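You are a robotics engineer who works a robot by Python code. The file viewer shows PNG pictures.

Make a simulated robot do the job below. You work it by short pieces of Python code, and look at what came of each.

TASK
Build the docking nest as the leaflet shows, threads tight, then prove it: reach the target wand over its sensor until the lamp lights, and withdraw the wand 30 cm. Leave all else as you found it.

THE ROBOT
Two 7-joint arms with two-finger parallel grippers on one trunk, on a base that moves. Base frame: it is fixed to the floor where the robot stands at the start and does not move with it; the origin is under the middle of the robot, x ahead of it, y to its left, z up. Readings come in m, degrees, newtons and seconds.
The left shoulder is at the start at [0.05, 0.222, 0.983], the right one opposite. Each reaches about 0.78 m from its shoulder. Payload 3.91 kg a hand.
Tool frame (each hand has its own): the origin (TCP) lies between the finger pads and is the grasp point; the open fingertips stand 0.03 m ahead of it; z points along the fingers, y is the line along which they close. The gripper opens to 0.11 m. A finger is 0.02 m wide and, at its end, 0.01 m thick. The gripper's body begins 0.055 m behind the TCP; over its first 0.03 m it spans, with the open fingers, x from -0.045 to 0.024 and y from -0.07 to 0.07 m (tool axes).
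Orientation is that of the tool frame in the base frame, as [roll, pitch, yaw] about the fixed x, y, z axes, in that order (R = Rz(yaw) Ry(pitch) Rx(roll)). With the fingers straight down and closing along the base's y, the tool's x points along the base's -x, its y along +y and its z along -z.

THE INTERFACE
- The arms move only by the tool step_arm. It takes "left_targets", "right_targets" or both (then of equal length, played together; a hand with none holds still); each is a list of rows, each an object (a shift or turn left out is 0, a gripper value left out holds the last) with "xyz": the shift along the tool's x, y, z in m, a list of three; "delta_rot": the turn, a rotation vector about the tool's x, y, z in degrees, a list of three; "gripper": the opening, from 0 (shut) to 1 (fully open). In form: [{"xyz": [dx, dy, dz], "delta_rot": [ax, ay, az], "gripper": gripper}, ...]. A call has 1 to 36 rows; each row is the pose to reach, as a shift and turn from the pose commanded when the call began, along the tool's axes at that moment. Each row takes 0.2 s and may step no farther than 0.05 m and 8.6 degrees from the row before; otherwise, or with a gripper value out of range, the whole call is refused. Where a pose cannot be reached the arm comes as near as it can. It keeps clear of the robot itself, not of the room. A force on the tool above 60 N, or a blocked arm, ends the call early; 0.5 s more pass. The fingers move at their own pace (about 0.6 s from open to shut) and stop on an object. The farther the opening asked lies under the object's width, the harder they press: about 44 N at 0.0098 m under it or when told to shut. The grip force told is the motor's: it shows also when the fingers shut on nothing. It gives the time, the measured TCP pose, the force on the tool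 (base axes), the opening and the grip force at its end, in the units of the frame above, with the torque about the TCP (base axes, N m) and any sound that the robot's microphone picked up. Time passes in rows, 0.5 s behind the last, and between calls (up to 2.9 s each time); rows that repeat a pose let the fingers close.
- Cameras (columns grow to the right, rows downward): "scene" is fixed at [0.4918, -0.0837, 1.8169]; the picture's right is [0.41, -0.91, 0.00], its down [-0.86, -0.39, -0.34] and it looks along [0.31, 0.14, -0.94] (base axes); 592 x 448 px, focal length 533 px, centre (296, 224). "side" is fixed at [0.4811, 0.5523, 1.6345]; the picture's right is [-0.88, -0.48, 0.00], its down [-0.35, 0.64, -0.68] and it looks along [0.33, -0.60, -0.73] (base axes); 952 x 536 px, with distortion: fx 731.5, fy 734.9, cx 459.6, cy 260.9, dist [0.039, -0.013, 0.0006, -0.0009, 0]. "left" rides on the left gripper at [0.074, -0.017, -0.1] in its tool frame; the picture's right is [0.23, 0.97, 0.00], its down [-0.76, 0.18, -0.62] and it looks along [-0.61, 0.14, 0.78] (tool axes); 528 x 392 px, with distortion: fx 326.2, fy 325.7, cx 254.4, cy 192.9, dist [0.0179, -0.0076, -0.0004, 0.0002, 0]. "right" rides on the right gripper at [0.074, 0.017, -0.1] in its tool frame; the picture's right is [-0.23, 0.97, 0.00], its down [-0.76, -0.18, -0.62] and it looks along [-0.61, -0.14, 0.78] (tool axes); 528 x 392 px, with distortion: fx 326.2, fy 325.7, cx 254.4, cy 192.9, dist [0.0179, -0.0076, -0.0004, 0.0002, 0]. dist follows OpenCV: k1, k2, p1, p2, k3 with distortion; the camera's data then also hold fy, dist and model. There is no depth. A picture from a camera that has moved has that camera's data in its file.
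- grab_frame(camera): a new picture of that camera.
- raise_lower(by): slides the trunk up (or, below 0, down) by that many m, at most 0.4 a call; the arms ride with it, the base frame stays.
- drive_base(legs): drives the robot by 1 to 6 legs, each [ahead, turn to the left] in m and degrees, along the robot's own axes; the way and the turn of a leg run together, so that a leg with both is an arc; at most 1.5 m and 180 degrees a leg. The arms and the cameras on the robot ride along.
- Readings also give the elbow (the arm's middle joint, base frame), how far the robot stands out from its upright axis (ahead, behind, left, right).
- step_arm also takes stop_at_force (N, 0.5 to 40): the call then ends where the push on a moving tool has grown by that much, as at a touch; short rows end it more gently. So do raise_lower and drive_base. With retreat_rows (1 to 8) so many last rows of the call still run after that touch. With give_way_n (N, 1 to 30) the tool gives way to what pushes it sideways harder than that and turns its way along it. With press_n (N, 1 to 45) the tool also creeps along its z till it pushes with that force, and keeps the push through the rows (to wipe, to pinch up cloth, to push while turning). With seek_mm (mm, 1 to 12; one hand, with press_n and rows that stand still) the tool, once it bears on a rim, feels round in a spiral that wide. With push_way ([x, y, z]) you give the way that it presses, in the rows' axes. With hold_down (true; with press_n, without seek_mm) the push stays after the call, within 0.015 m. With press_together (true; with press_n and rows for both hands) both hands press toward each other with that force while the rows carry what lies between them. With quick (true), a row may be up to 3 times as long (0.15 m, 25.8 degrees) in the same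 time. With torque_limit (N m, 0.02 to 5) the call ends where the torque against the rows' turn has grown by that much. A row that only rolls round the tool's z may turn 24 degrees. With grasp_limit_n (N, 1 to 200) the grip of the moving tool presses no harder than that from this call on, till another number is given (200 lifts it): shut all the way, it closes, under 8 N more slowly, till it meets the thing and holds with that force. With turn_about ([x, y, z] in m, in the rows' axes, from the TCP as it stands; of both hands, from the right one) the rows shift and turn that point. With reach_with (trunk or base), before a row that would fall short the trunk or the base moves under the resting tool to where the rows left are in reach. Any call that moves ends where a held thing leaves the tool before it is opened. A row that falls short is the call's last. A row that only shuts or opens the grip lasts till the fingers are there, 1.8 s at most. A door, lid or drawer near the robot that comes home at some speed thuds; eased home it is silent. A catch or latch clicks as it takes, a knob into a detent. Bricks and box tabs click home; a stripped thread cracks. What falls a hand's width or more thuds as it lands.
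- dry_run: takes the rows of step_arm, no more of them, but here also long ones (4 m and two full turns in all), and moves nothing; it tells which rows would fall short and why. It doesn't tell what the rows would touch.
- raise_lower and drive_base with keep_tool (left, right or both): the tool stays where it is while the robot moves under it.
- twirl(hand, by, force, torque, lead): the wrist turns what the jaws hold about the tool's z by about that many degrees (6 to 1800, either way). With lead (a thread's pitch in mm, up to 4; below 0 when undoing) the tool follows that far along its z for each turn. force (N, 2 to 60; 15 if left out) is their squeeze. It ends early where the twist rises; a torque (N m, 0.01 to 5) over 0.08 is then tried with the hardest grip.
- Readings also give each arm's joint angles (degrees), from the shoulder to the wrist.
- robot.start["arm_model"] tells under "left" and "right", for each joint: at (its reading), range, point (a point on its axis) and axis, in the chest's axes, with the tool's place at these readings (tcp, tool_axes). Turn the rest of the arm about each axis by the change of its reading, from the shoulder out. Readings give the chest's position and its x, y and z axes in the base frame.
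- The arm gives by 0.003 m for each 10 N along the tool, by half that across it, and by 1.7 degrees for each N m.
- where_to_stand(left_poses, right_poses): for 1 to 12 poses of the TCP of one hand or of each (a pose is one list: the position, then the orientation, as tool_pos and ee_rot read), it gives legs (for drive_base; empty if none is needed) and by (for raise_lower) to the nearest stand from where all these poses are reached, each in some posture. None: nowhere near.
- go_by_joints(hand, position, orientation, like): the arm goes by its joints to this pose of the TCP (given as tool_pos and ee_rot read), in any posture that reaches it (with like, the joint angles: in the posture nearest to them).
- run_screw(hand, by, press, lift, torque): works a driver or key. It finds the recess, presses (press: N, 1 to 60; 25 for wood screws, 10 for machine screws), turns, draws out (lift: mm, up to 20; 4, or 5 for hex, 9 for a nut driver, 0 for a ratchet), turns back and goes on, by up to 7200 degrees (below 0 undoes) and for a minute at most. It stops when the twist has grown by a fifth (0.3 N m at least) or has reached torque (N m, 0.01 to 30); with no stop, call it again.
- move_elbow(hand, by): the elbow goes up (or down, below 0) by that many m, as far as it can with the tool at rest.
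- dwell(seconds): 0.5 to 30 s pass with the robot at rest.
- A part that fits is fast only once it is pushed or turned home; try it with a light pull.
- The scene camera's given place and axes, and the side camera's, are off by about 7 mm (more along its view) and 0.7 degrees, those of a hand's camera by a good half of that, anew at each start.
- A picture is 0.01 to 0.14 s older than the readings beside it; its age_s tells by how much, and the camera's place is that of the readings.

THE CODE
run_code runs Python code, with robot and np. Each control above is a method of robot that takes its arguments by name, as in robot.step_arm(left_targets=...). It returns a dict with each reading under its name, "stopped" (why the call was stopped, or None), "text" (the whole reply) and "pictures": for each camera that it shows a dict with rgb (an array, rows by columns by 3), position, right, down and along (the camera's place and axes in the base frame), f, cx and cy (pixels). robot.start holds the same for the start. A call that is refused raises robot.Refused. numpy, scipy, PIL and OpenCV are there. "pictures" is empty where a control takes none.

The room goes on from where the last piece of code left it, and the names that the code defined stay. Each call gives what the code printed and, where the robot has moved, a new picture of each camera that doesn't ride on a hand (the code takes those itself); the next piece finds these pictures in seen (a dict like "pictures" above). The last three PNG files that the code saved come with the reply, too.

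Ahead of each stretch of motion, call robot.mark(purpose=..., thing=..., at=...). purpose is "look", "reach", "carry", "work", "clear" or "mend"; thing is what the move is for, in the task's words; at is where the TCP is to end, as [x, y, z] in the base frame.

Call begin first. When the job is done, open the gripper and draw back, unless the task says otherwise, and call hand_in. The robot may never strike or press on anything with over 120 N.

Request:
begin()

```text
The code runs in /workdir/runs/start0.
clock: 0.0
left_tool_pos: [0.3806, 0.1349, 1.088]
left_ee_rot: [-180.0, 0.1, -180.0]
left_force: [-0.6, 0.0, 0.5]
left_moment: [-0.02, -0.01, 0.0]
left_finger_gap: 0.1099
left_gripper_force: 0.1
left_joint angles: [127.6, 31.5, -83.9, 87.3, -56.5, 115.2, -114.7]
left_elbow: [0.2585, 0.3615, 1.1464]
right_tool_pos: [0.3869, -0.1189, 1.0792]
right_ee_rot: [179.9, 0.0, 179.8]
right_force: [-0.2, 0.1, -0.4]
right_moment: [-0.01, -0.01, -0.02]
right_finger_gap: 0.1101
right_gripper_force: 0.0
right_joint angles: [124.0, 29.0, -80.7, 86.8, -59.0, 115.2, -112.3]
right_elbow: [0.2731, -0.3526, 1.136]
trunk travel left (down, up): [-0.225, 0.257]
robot x, y, heading: [-0.0011, 0.0022, 0.2]
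stands out: [0.431, 0.293, 0.426, 0.415]
chest position: [0.0006, 0.0, 0.9831]
chest axes: [[1.0, 0.0, 0.0], [0.0, 1.0, 0.0], [0.0, 0.0, 1.0]]
at 0 s; pictures: scene, side
```

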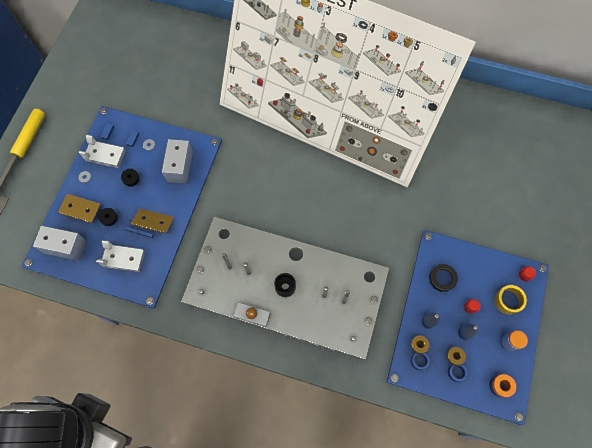

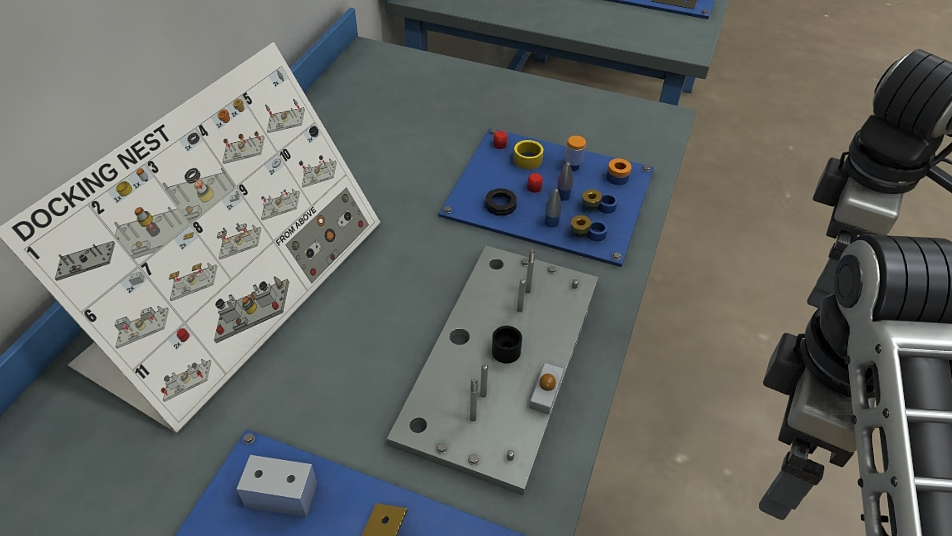

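```python
import numpy as np, cv2, os
from PIL import Image
print(os.getcwd())
print(robot.start.keys())
P=robot.start['pictures']
for k,v in P.items():
    print(k,{a:b for a,b in v.items() if a!='rgb'})
def save(img,name,s=1,box=None,interp=cv2.INTER_CUBIC):
    if box is not None:
        x0,y0,x1,y1=box; img=img[y0:y1,x0:x1]
    if s!=1: img=cv2.resize(img,None,fx=s,fy=s,interpolation=interp)
    Image.fromarray(img).save(name)
save(P['side']['rgb'],'a.png',3,(0,30,400,440))
save(P['scene']['rgb'],'b.png',4,(200,0,490,200))
l=robot.grab_frame(camera='left'); r=robot.grab_frame(camera='right')
print(l.keys()); print(l['text'])
save(np.hstack([l['pictures']['left']['rgb'],r['pictures']['right']['rgb']]),'c.png',1.5)
print(robot.start['arm_model'])
```

```text
/workdir/runs/start0
dict_keys(['stopped', 'text', 'clock', 'left_tool_pos', 'left_ee_rot', 'left_force', 'left_moment', 'left_finger_gap', 'left_gripper_force', 'left_joint angles', 'left_elbow', 'right_tool_pos', 'right_ee_rot', 'right_force', 'right_moment', 'right_finger_gap', 'right_gripper_force', 'right_joint angles', 'right_elbow', 'trunk travel left (down, up)', 'robot x, y, heading', 'stands out', 'chest position', 'chest axes', 'pictures', 'arm_model'])
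scene {'position': array([ 0.4918, -0.0837,  1.8169]), 'right': array([ 0.4142, -0.9102,  0.    ]), 'down': array([-0.8568, -0.3899, -0.3374]), 'along': array([ 0.3071,  0.1398, -0.9414]), 'f': 533.0, 'cx': 296.0, 'cy': 224.0, 'age_s': 0.058}
right {'position': array([ 0.3124, -0.1011,  1.1788]), 'right': array([0.2291, 0.9734, 0.0032]), 'down': array([ 0.7601, -0.181 ,  0.6241]), 'along': array([ 0.6081, -0.1406, -0.7814]), 'f': 326.2, 'cx': 254.4, 'cy': 192.9, 'fy': 325.7, 'dist': array([ 0.0179, -0.0076, -0.0004,  0.0002,  0.    ]), 'model': 'radial', 'age_s': 0.046}
left {'position': array([0.3068, 0.1174, 1.1885]), 'right': array([-2.275e-01,  9.738e-01,  3.000e-04]), 'down': array([0.7604, 0.1774, 0.6247]), 'along': array([ 0.6083,  0.1423, -0.7809]), 'f': 326.2, 'cx': 254.4, 'cy': 192.9, 'fy': 325.7, 'dist': array([ 0.0179, -0.0076, -0.0004,  0.0002,  0.    ]), 'model': 'radial', 'age_s': 0.051}
side {'position': array([0.4811, 0.5523, 1.6345]), 'right': array([-0.8785, -0.4777,  0.    ]), 'down': array([-0.3493,  0.6425, -0.6821]), 'along': array([ 0.3258, -0.5992, -0.7313]), 'f': 731.5, 'cx': 459.6, 'cy': 260.9, 'fy': 734.9, 'dist': array([ 0.039 , -0.013 ,  0.0006, -0.0009,  0.    ]), 'model': 'radial', 'age_s': 0.087}
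dict_keys(['stopped', 'text', 'taken', 'pictures'])
taken
{'left': {'at': [127.63, 31.49, -83.88, 87.28, -56.47, 115.16, -114.68], 'range': [[-66.0, 170.0], [-23.0, 147.0], [-147.0, 147.0], [2.0, 144.0], [-164.0, 164.0], [-115.0, 115.0], [-172.0, 172.0]], 'point': [[0.05, 0.1578, 0.0], [0.05, 0.2222, 0.0], [0.1103, 0.2689, 0.0465], [0.2579, 0.3607, 0.163], [0.3059, 0.2962, 0.2122], [0.3799, 0.1352, 0.2956], [0.38, 0.1352, 0.2406]], 'axis': [[0.0, -1.0, 0.0], [-0.6105, 0.0, 0.792], [-0.6754, -0.5223, -0.5206], [0.6512, -0.0909, -0.7535], [-0.3778, 0.8222, -0.4258], [0.9084, 0.4182, 0.0015], [-0.0016, 0.0, 1.0]], 'slides': [False, False, False, False, False, False, False], 'tcp': [0.3802, 0.1352, 0.1056], 'tool_axes': [[-1.0, -0.0007, -0.0016], [-0.0007, 1.0, 0.0], [0.0016, 0.0, -1.0]]}, 'right': {'at': [123.99, 28.97, -80.71, 86.85, -58.99, 115.16, -112.34], 'range': [[-66.0, 170.0], [-23.0, 147.0], [-147.0, 147.0], [2.0, 144.0], [-164.0, 164.0], [-115.0, 115.0], [-172.0, 172.0]], 'point': [[0.05, -0.1578, 0.0], [0.05, -0.2222, 0.0], [0.1148, -0.2655, 0.0437], [0.272, -0.3491, 0.1536], [0.318, -0.2827, 0.2023], [0.3856, -0.1191, 0.286], [0.3857, -0.119, 0.231]], 'axis': [[0.0, -1.0, 0.0], [0.559, 0.0, -0.8292], [0.7254, -0.4843, 0.4891], [-0.6165, -0.1413, 0.7746], [0.3454, 0.8355, 0.4274], [-0.924, 0.3824, -0.0007], [0.0016, 0.002, -1.0]], 'slides': [False, False, False, False, False, False, False], 'tcp': [0.3859, -0.1187, 0.096], 'tool_axes': [[-1.0, 0.0025, -0.0016], [0.0025, 1.0, 0.002], [0.0016, 0.002, -1.0]]}}
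at 0 s; pictures: a.png, b.png, c.png
```

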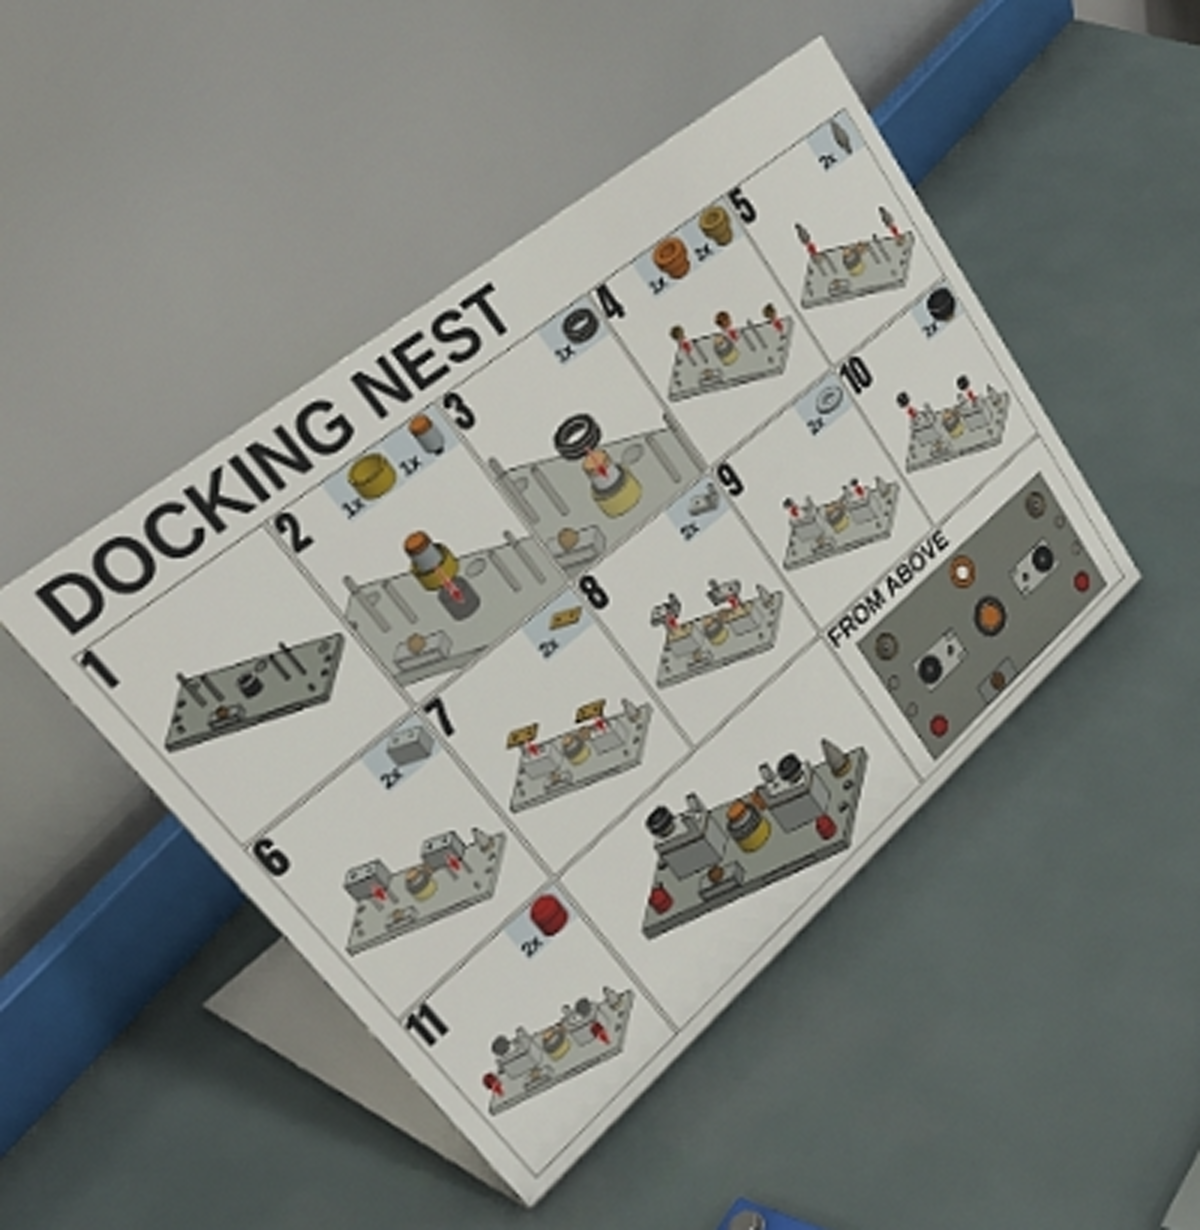

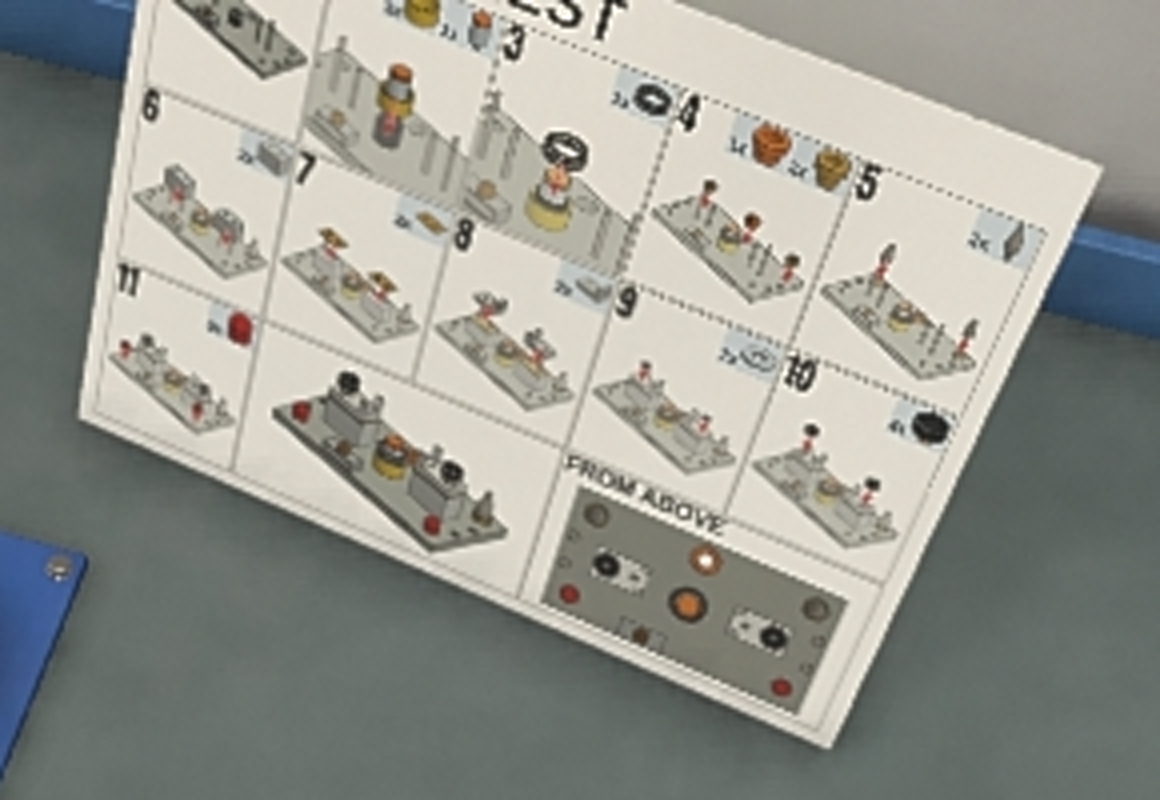

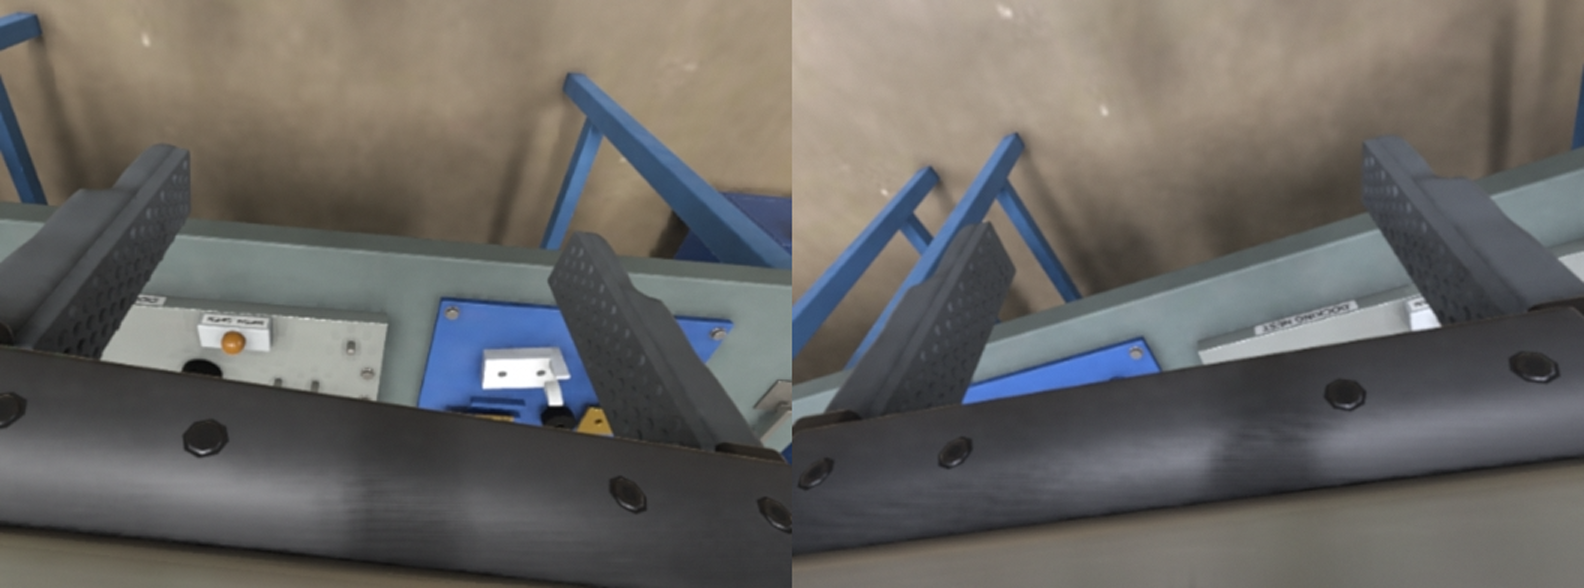

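```python
def grab(cam,n=1):
    fs=[robot.grab_frame(camera=cam)['pictures'][cam] for _ in range(n)]
    p=dict(fs[-1]); p['rgb']=np.clip(np.mean([f['rgb'].astype(float) for f in fs],0)+.5,0,255).astype(np.uint8)
    return p
S0=grab('scene',8); D0=grab('side',8)
src=np.float32([[-3,200],[274.5,42],[380.5,222.5],[177,432.5]])
W,H=1800,1300
M=cv2.getPerspectiveTransform(src,np.float32([[0,0],[W,0],[W,H],[0,H]]))
save(cv2.warpPerspective(D0['rgb'],M,(W,H),flags=cv2.INTER_LANCZOS4),'a.png')
save(D0['rgb'],'b.png',4,(370,110,680,500-100),interp=cv2.INTER_LANCZOS4)
save(S0['rgb'],'c.png',5,(0,90,240,320),interp=cv2.INTER_LANCZOS4)
```

```text
at 0 s; pictures: a.png, b.png, c.png
```

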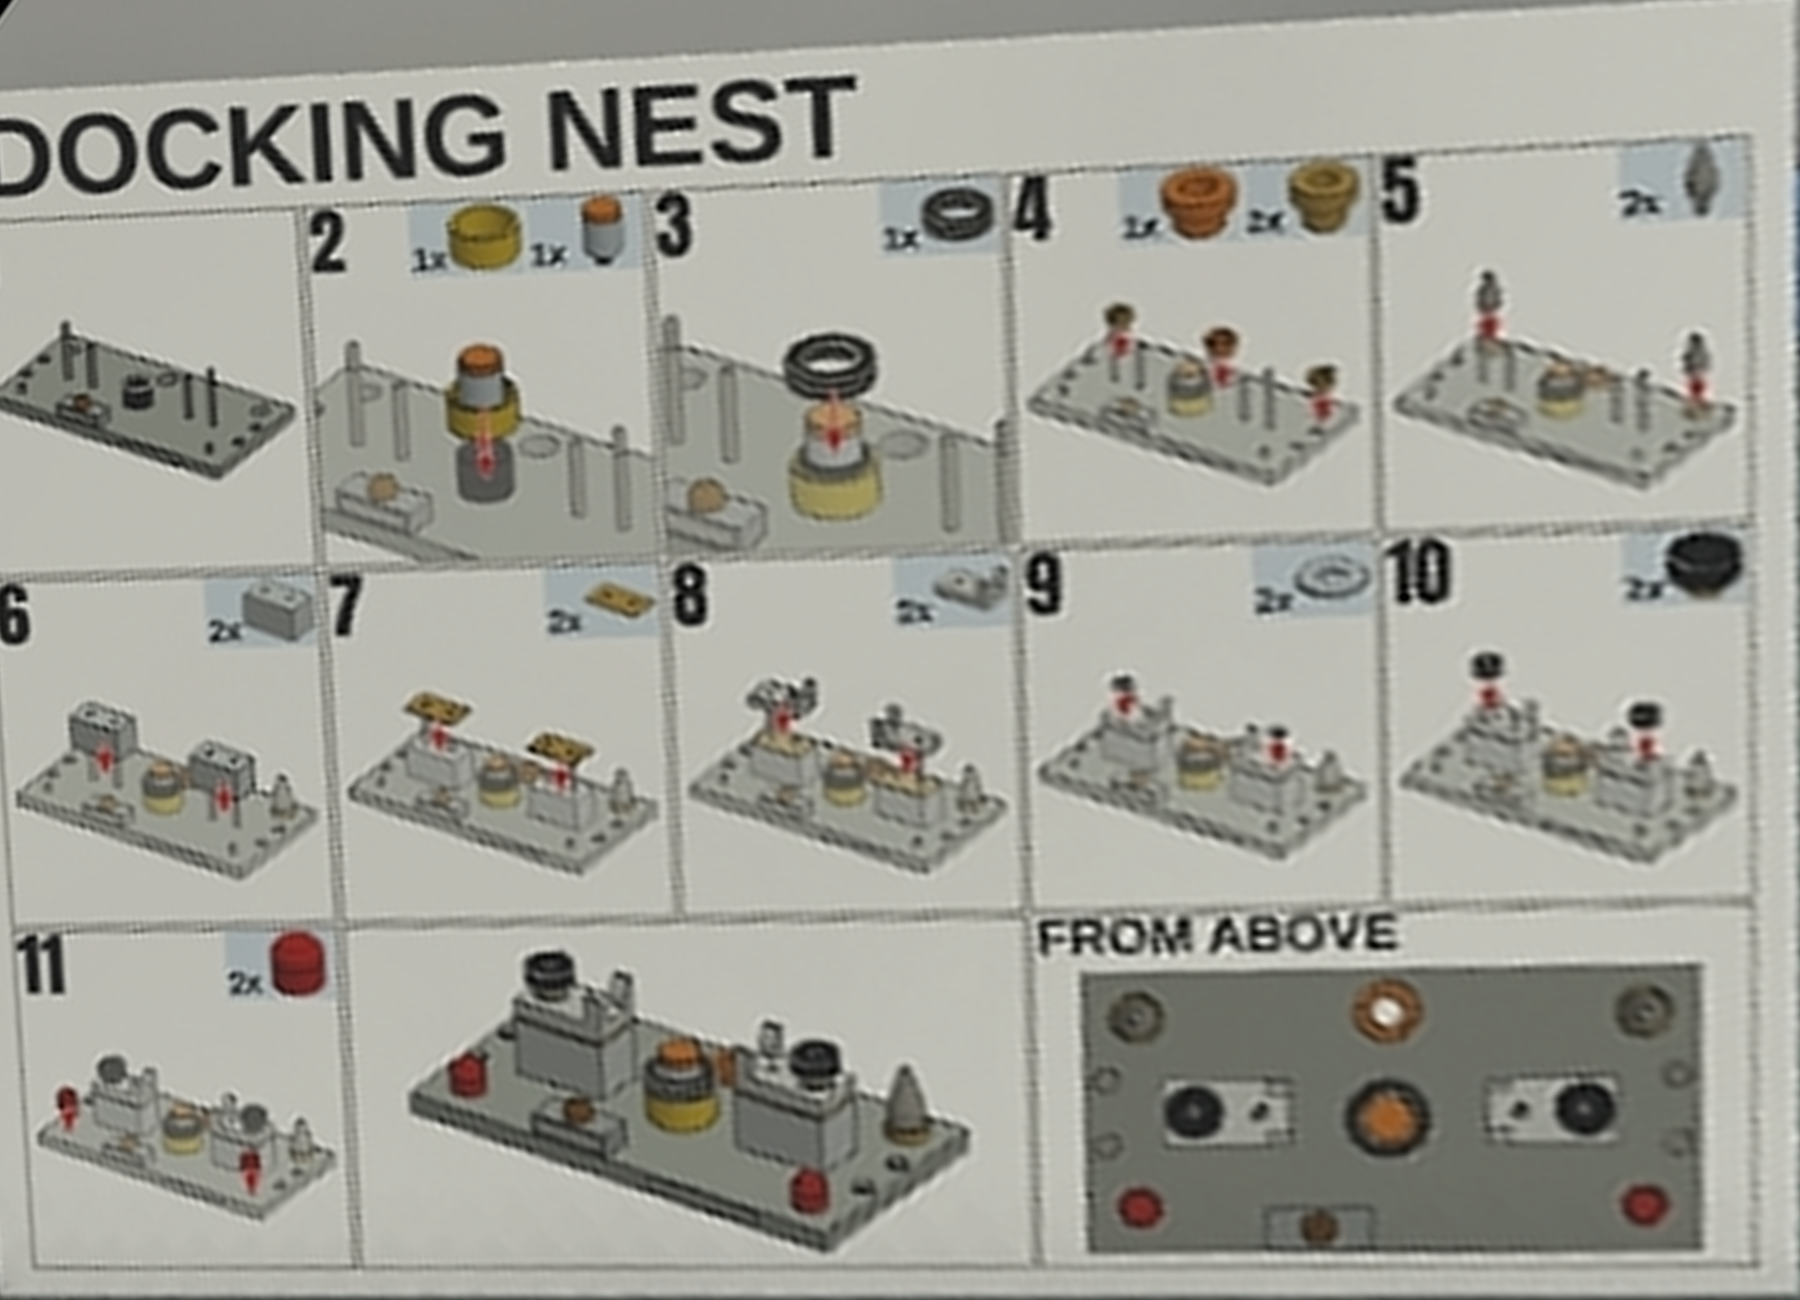

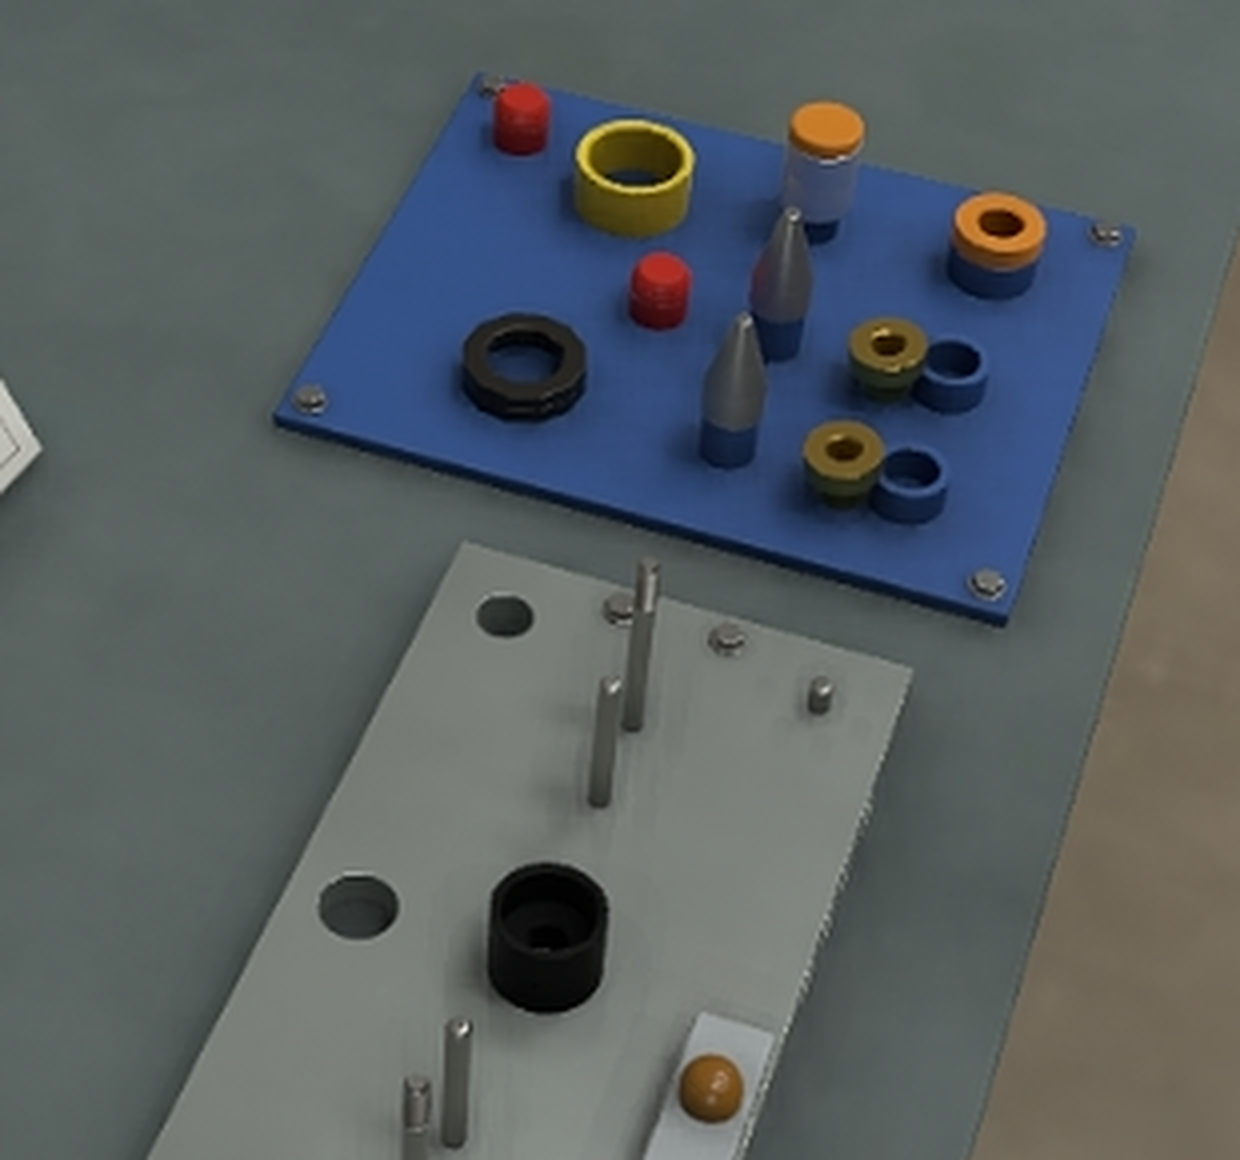

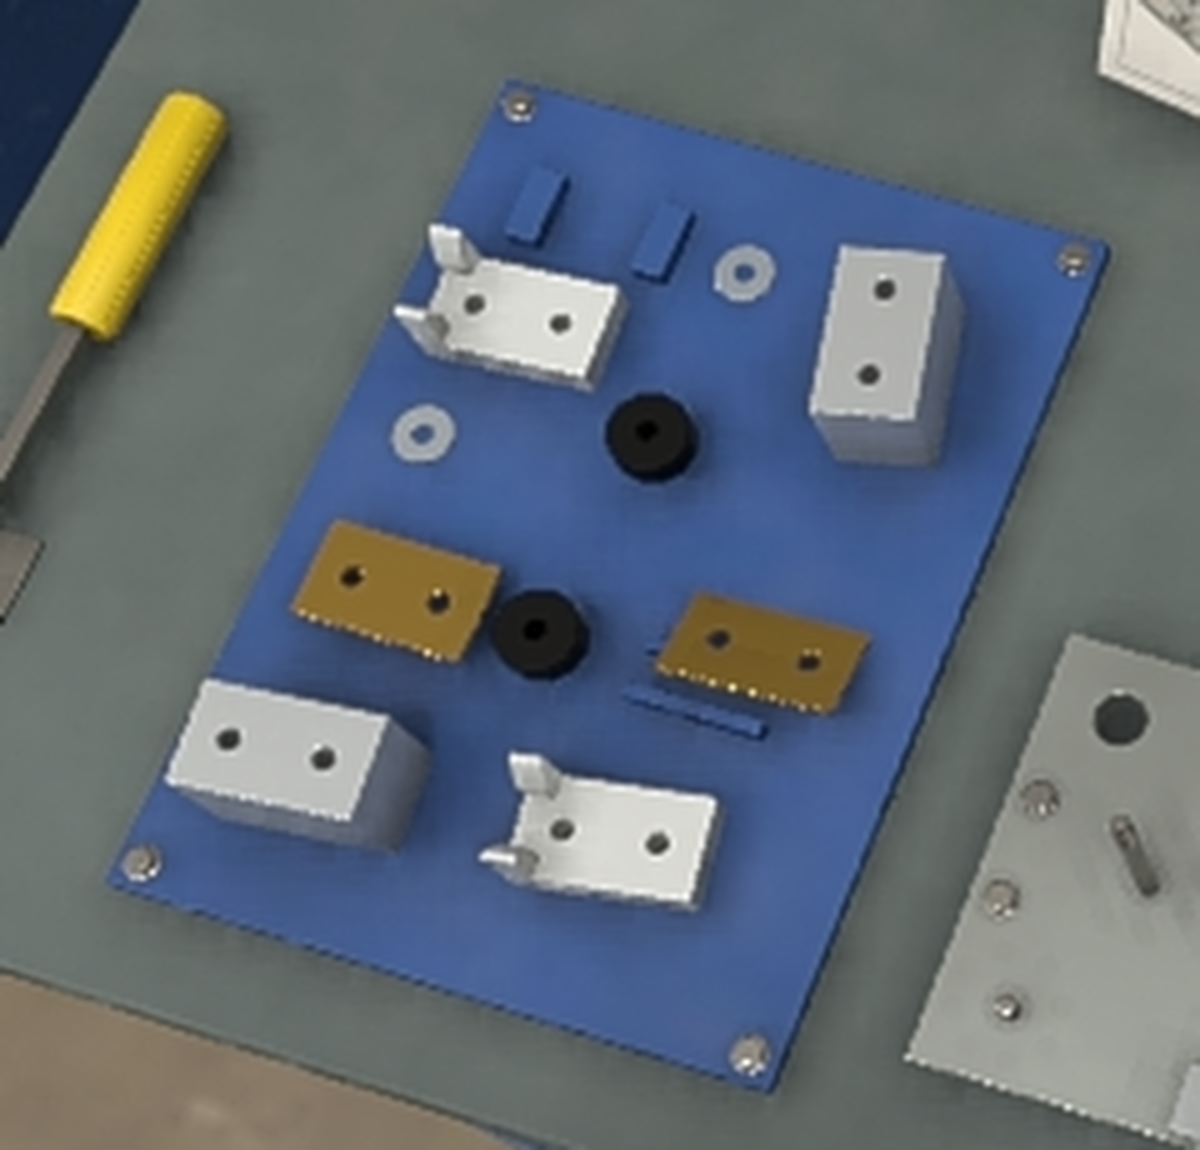

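```python
def grid(img,name,s,box,step=10,marks=None):
    x0,y0,x1,y1=box
    im=cv2.resize(img[y0:y1,x0:x1],None,fx=s,fy=s,interpolation=cv2.INTER_CUBIC).copy()
    for x in range(int(np.ceil(x0/step))*step,x1,step):
        X=int((x-x0+.5)*s); cv2.line(im,(X,0),(X,8),(255,255,0),1); 
        if x%(2*step)==0: cv2.putText(im,str(x),(X-12,22),cv2.FONT_HERSHEY_SIMPLEX,.4,(255,255,0),1)
    for y in range(int(np.ceil(y0/step))*step,y1,step):
        Y=int((y-y0+.5)*s); cv2.line(im,(0,Y),(8,Y),(255,255,0),1)
        if y%(2*step)==0: cv2.putText(im,str(y),(10,Y+4),cv2.FONT_HERSHEY_SIMPLEX,.4,(255,255,0),1)
    if marks is not None:
        for u,v in marks:
            cv2.circle(im,(int(round((u-x0+.5)*s)),int(round((v-y0+.5)*s))),1,(0,255,0),-1)
    Image.fromarray(im).save(name)
grid(S0['rgb'],'a.png',7,(375,220,560,430))
grid(S0['rgb'],'b.png',6,(170,205,400,370))
grid(D0['rgb'],'c.png',4,(210,300,600,536))
```

```text
at 0 s; pictures: a.png, b.png, c.png
```

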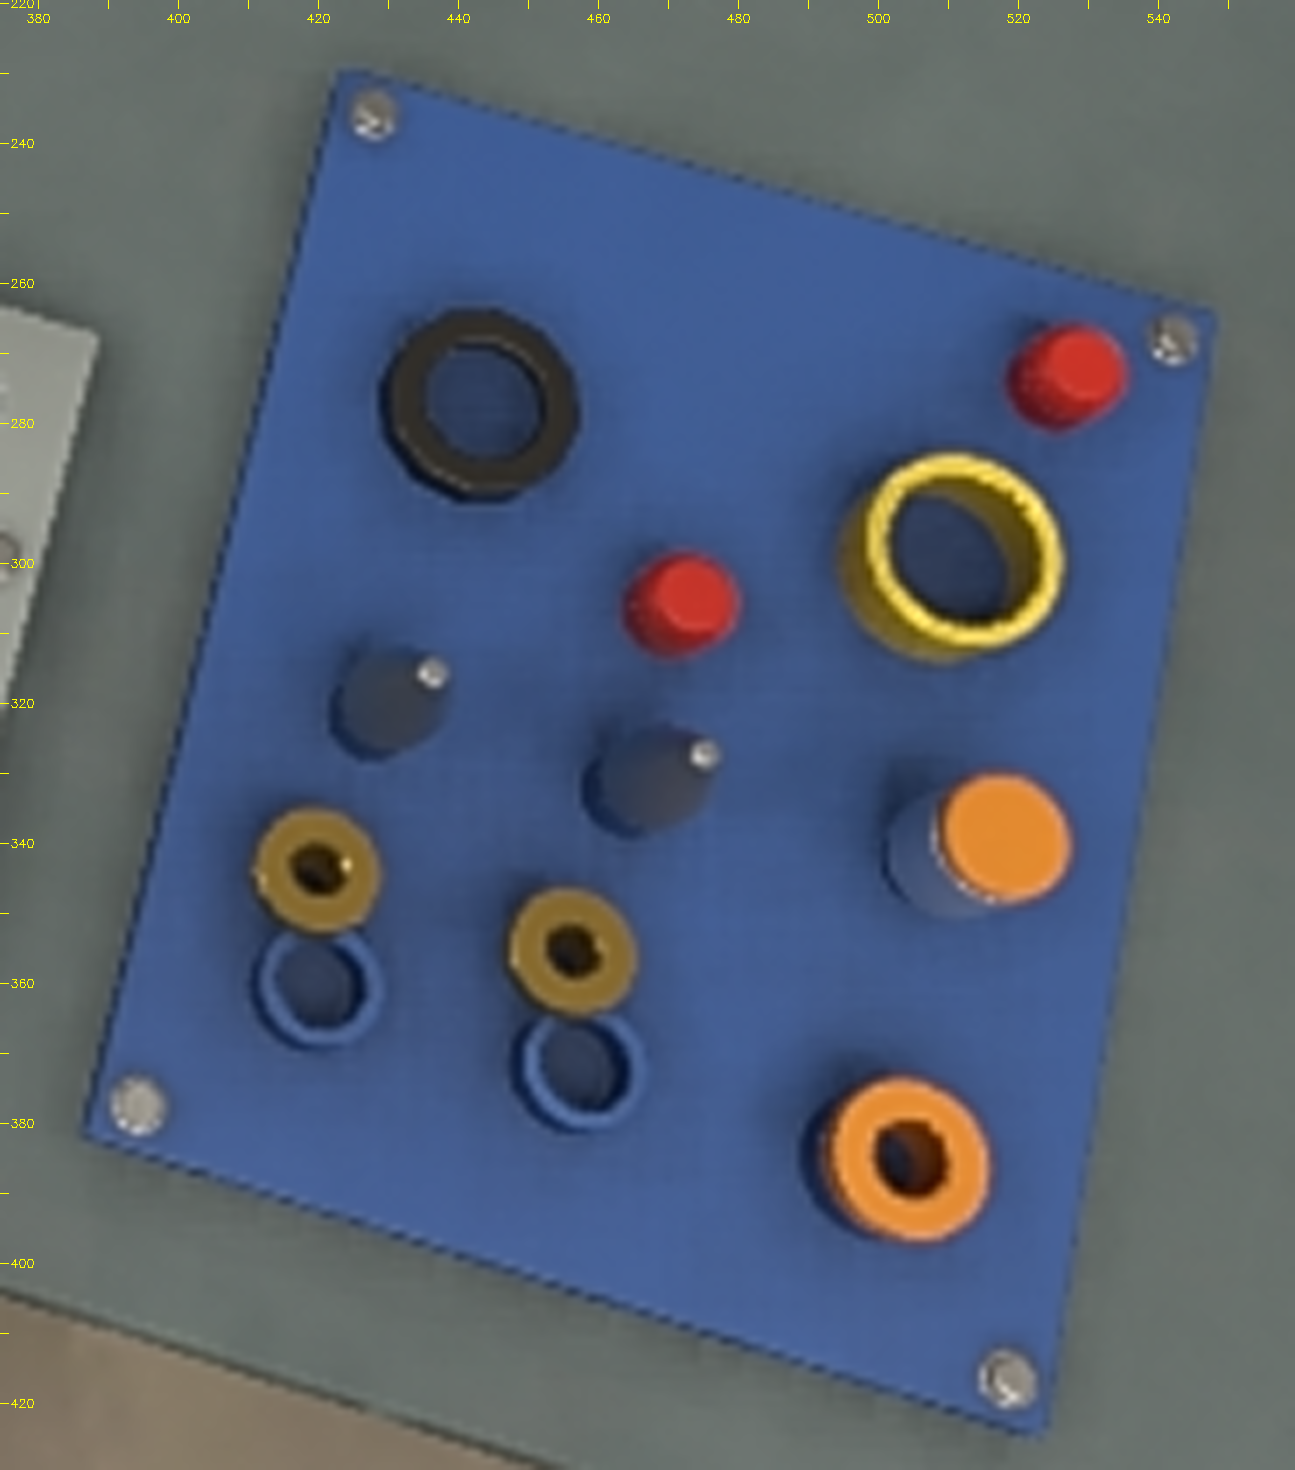

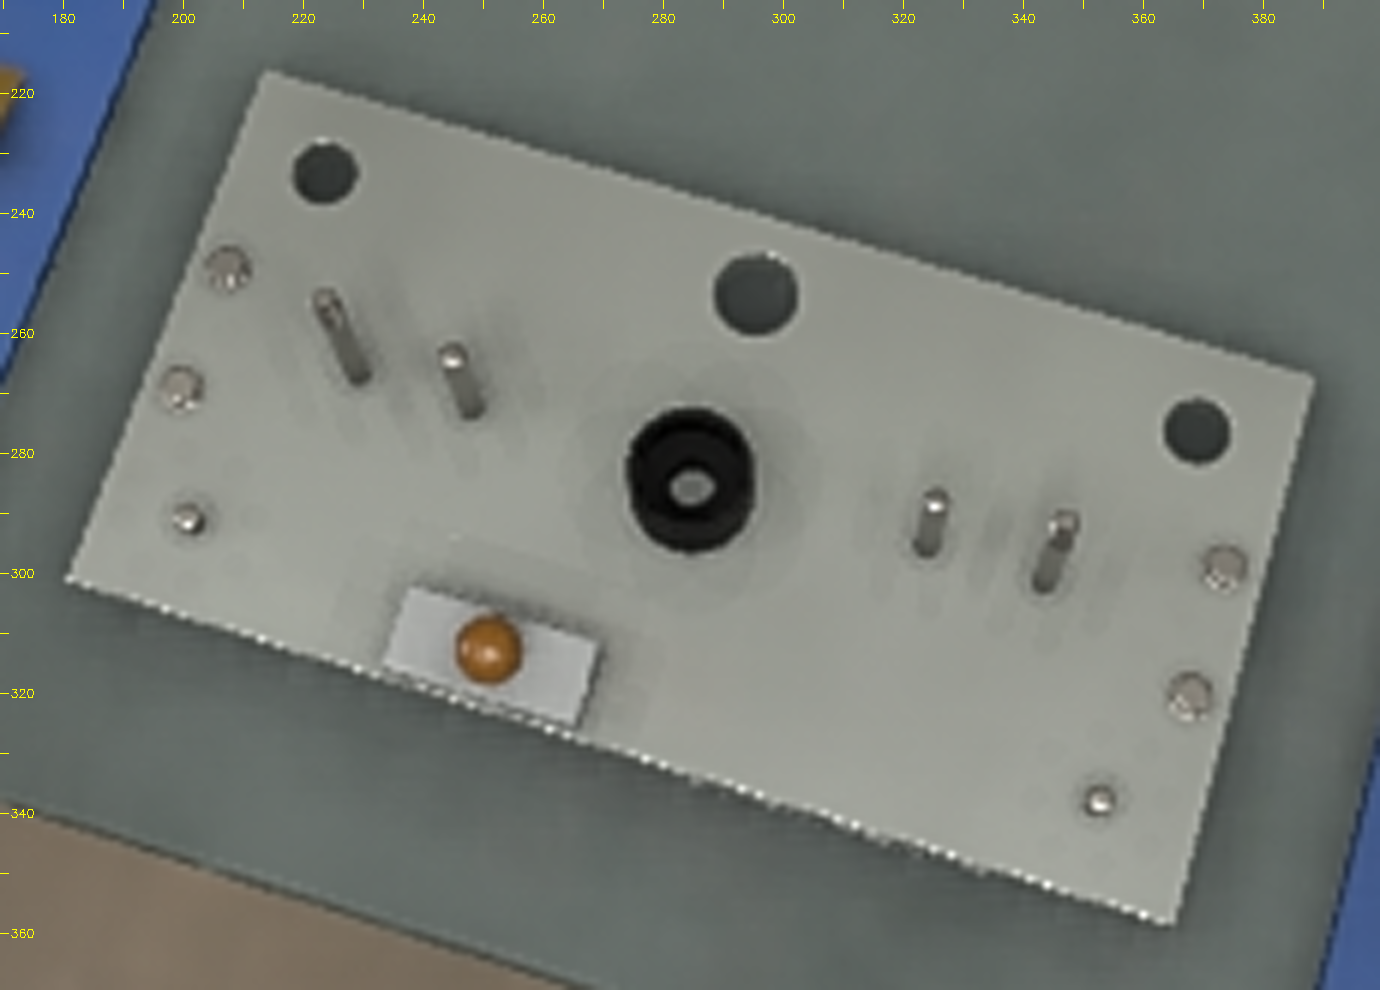

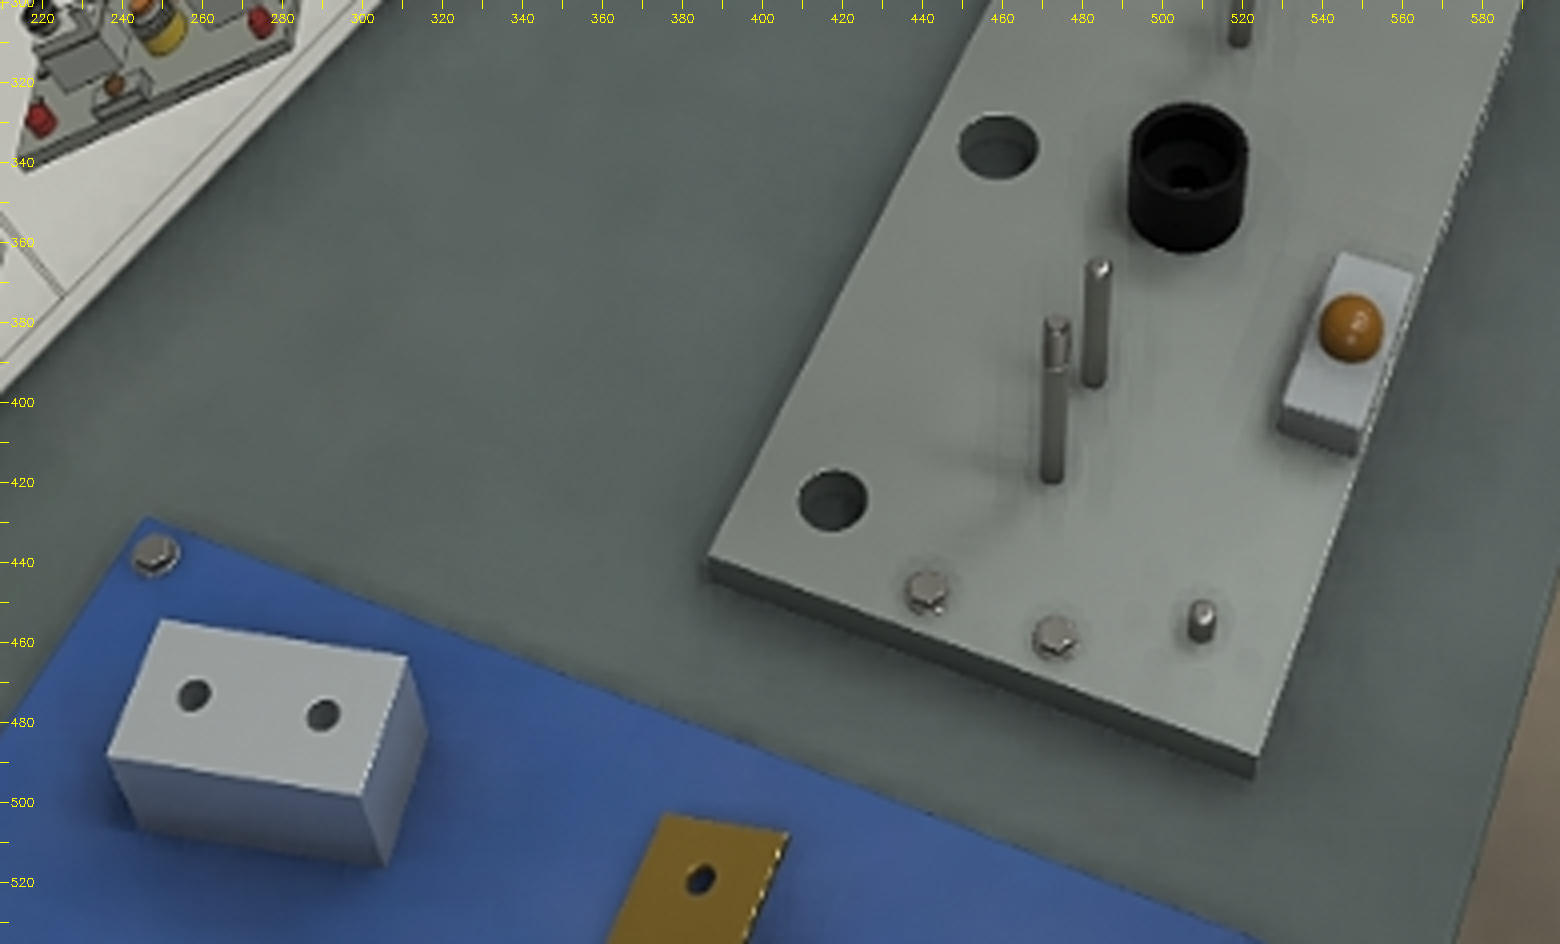

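```python
from scipy.spatial.transform import Rotation as Rot
from scipy.optimize import least_squares
np.set_printoptions(precision=4,suppress=True,linewidth=160)
def camR(p):
    R=np.array([p['right'],p['down'],p['along']]).T
    U,_,Vt=np.linalg.svd(R); return U@Vt
def Kd(p):
    return np.array([[p['f'],0,p['cx']],[0,p.get('fy',p['f']),p['cy']],[0,0,1.]]),np.array(p.get('dist',np.zeros(5)),float)
def proj(p,X):
    X=np.atleast_2d(X); Y=(X-p['position'])@camR(p); K,d=Kd(p)
    x=Y[:,0]/Y[:,2]; y=Y[:,1]/Y[:,2]; r2=x*x+y*y
    k=1+d[0]*r2+d[1]*r2**2+d[4]*r2**3
    xd=x*k+2*d[2]*x*y+d[3]*(r2+2*x*x); yd=y*k+d[2]*(r2+2*y*y)+2*d[3]*x*y
    return np.c_[K[0,0]*xd+K[0,2],K[1,1]*yd+K[1,2]]
def ray(p,uv):
    K,d=Kd(p); n=cv2.undistortPoints(np.array(uv,float).reshape(-1,1,2),K,d).reshape(-1,2)
    v=np.c_[n,np.ones(len(n))]@camR(p).T; return v/np.linalg.norm(v,axis=1)[:,None]
def onz(p,uv,z):
    v=ray(p,uv); o=np.array(p['position']); return np.squeeze(o+v*((z-o[2])/v[:,2])[:,None])
def tri(obs):
    A=np.zeros((3,3)); b=np.zeros(3)
    for p,uv in obs:
        v=ray(p,uv)[0]; M=np.eye(3)-np.outer(v,v); A+=M; b+=M@p['position']
    X=np.linalg.solve(A,b); return X,[np.round(proj(p,X)[0]-uv,1) for p,uv in obs]
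def cv_(x0,y0,s): return lambda X,Y:(X/s+x0-.5,Y/s+y0-.5)
sb=cv_(170,205,6); sa=cv_(375,220,7); sl=cv_(0,90,5); dc=cv_(210,300,4); db=cv_(370,110,4)
OS={'pFL':sb(265,69),'pFR':sb(1316,376),'pNR':sb(1174,927),'pNL':sb(64,580),'hL':sb(325,173),'hM':sb(756,294),'hR':sb(1197,431),
'bLF':sb(228,269),'bLN':sb(181,387),'bRF':sb(1223,567),'bRN':sb(1189,696),'sLO':sb(326,300),'sLI':sb(453,355),'sRI':sb(936,502),'sRO':sb(1065,521),
'gL':sb(187,519),'gR':sb(1100,801),'sock':sb(690,470),'lamp':sb(489,649),
'tR_FL':sa(374,114),'tR_FR':sa(1173,339),'tR_NR':sa(1008,1378),'tR_NL':sa(138,1105),
'ring':sa(483,399),'sleeve':sa(965,550),'sensor':sa(1007,837),'grom':sa(911,1158),'bush1':sa(318,869),'bush2':sa(573,951),'pin1':sa(433,672),'pin2':sa(704,753),'cap1':sa(692,598),'cap2':sa(1083,369),
'tL_FR':sl(1074,258),'blkA_h1':sl(884,289),'blkA_h2':sl(869,374),'shimA_h2':sl(808,662),
'blkA_c1':sl(841,245),'blkA_c2':sl(946,254),'blkA_c3':sl(915,420),'blkA_c4':sl(808,413)}
OD={'pFL':dc(707,555),'pNL':dc(1256,757),'pFR':db(465,541),'pNR':db(914,668),'hL':dc(833,500),'hM':dc(998,147),'hR':db(505,616),
'bLF':dc(928,587),'bLN':dc(1054,634),'bRF':db(620,606),'bRN':db(727,636),'sLO':dc(1057,323),'sLI':dc(1099,265),'sRO':db(649,566),'sRI':db(611,684),
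'gL':dc(1204,607),'gR':db(822,685),'sock':dc(1189,150),'lamp':dc(1351,328),
'tR_FL':db(310,397),'tR_FR':db(495,85),'tR_NR':db(1105,232),'tR_NL':db(986,580),
'ring':db(525,355),'sleeve':db(635,158),'sensor':db(827,128),'grom':db(1000,223),'bush1':db(844,449),'bush2':db(889,345),'pin1':db(745,318),'pin2':db(793,213),'cap1':db(661,272),'cap2':db(523,101),
'tL_FR':dc(155,552),'blkA_h1':dc(194,695),'blkA_h2':dc(323,715),'shimA_h2':dc(701,879),
'blkA_c1':dc(106,754),'blkA_c2':dc(161,618),'blkA_c3':dc(408,656),'blkA_c4':dc(360,796)}
X0={}
for k in OS:
    X,e=tri([(S0,OS[k]),(D0,OD[k])]); X0[k]=X; print(k,X,e)
```

```text
pFL [0.7592 0.2097 0.8614] [array([ 0.9, -3. ]), array([4.6, 2.4])]
pFR [ 0.8047 -0.1332  0.8548] [array([ 0.7, -2.5]), array([2.9, 1.5])]
pNR [ 0.6337 -0.1556  0.8531] [array([ 1.2, -3.8]), array([4.5, 1.9])]
pNL [0.5895 0.1886 0.8607] [array([ 1.7, -4.1]), array([6.5, 3.1])]
hL [0.7361 0.1762 0.861 ] [array([ 1. , -3.1]), array([4.6, 2.4])]
hM [0.7568 0.0361 0.8579] [array([ 0.9, -3. ]), array([3.9, 2. ])]
hR [ 0.7736 -0.106   0.8554] [array([ 0.9, -2.9]), array([3.5, 1.8])]
bLF [0.6956 0.1887 0.8636] [array([ 1.2, -3.5]), array([5.4, 2.7])]
bLN [0.6563 0.1841 0.8634] [array([ 1.3, -3.7]), array([5.7, 2.8])]
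bRF [ 0.7378 -0.1289  0.8571] [array([ 1. , -3.4]), array([4. , 1.9])]
bRN [ 0.6975 -0.1341  0.8571] [array([ 1.1, -3.6]), array([4.3, 2. ])]
sLO [0.6824 0.1369 0.9405] [array([ 1.2, -3.5]), array([5. , 2.5])]
sLI [0.6872 0.1008 0.9199] [array([ 1.1, -3.4]), array([4.8, 2.4])]
sRI [ 0.706  -0.0441  0.9164] [array([ 1.1, -3.3]), array([4.2, 2. ])]
sRO [ 0.7109 -0.0801  0.9366] [array([ 1. , -3.2]), array([3.9, 1.9])]
gL [0.6198 0.1606 0.8727] [array([ 1.6, -4.1]), array([6.2, 3. ])]
gR [ 0.6565 -0.1213  0.8656] [array([ 1.2, -3.8]), array([4.6, 2. ])]
sock [0.6917 0.0276 0.8874] [array([ 1.1, -3.4]), array([4.6, 2.2])]
lamp [0.6203 0.0595 0.8805] [array([ 1.4, -3.7]), array([5.2, 2.4])]
tR_FL [ 0.8961 -0.1792  0.8486] [array([ 0.7, -2.6]), array([2.9, 1.6])]
tR_FR [ 0.9256 -0.3973  0.8444] [array([ 0.6, -2.2]), array([2.1, 1.2])]
tR_NR [ 0.6551 -0.4328  0.842 ] [array([ 1. , -3.8]), array([3.8, 1.4])]
tR_NL [ 0.6269 -0.2141  0.8477] [array([ 1.3, -4.1]), array([4.7, 1.9])]
ring [ 0.8286 -0.2313  0.8588] [array([ 0.7, -2.6]), array([2.8, 1.5])]
sleeve [ 0.8401 -0.3573  0.8641] [array([ 0.7, -2.5]), array([2.5, 1.3])]
sensor [ 0.7659 -0.3791  0.8921] [array([ 0.8, -2.8]), array([2.8, 1.3])]
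grom [ 0.6897 -0.3883  0.8658] [array([ 0.9, -3.4]), array([3.4, 1.4])]
bush1 [ 0.6946 -0.2319  0.8688] [array([ 1. , -3.3]), array([3.6, 1.6])]
bush2 [ 0.7022 -0.297   0.8663] [array([ 0.9, -3.1]), array([3.4, 1.5])]
pin1 [ 0.741  -0.2344  0.9123] [array([ 0.9, -3.1]), array([3.4, 1.6])]
pin2 [ 0.7498 -0.3008  0.9107] [array([ 0.9, -3. ]), array([3.1, 1.5])]
cap1 [ 0.7998 -0.297   0.8635] [array([ 0.8, -2.9]), array([3. , 1.5])]
cap2 [ 0.9002 -0.3723  0.8616] [array([ 0.6, -2.2]), array([2.2, 1.2])]
tL_FR [0.9039 0.2845 0.8588] [array([ 0.6, -2.7]), array([4.2, 2.2])]
blkA_h1 [0.8429 0.3279 0.9028] [array([ 0.6, -2.8]), array([4.5, 2.4])]
blkA_h2 [0.8093 0.3159 0.9019] [array([ 0.7, -2.9]), array([4.7, 2.5])]
shimA_h2 [0.7065 0.2937 0.8659] [array([ 1.1, -3.3]), array([5.4, 2.8])]
blkA_c1 [0.8523 0.352  0.9035] [array([ 0.6, -2.7]), array([4.5, 2.3])]
blkA_c2 [0.8664 0.314  0.9013] [array([ 0.5, -2.6]), array([4.1, 2.2])]
blkA_c3 [0.8    0.2912 0.9009] [array([ 0.8, -2.9]), array([4.7, 2.5])]
blkA_c4 [0.7862 0.3293 0.9018] [array([ 0.8, -3.3]), array([5.4, 2.8])]
at 0 s; pictures: none, as the robot has not moved
```

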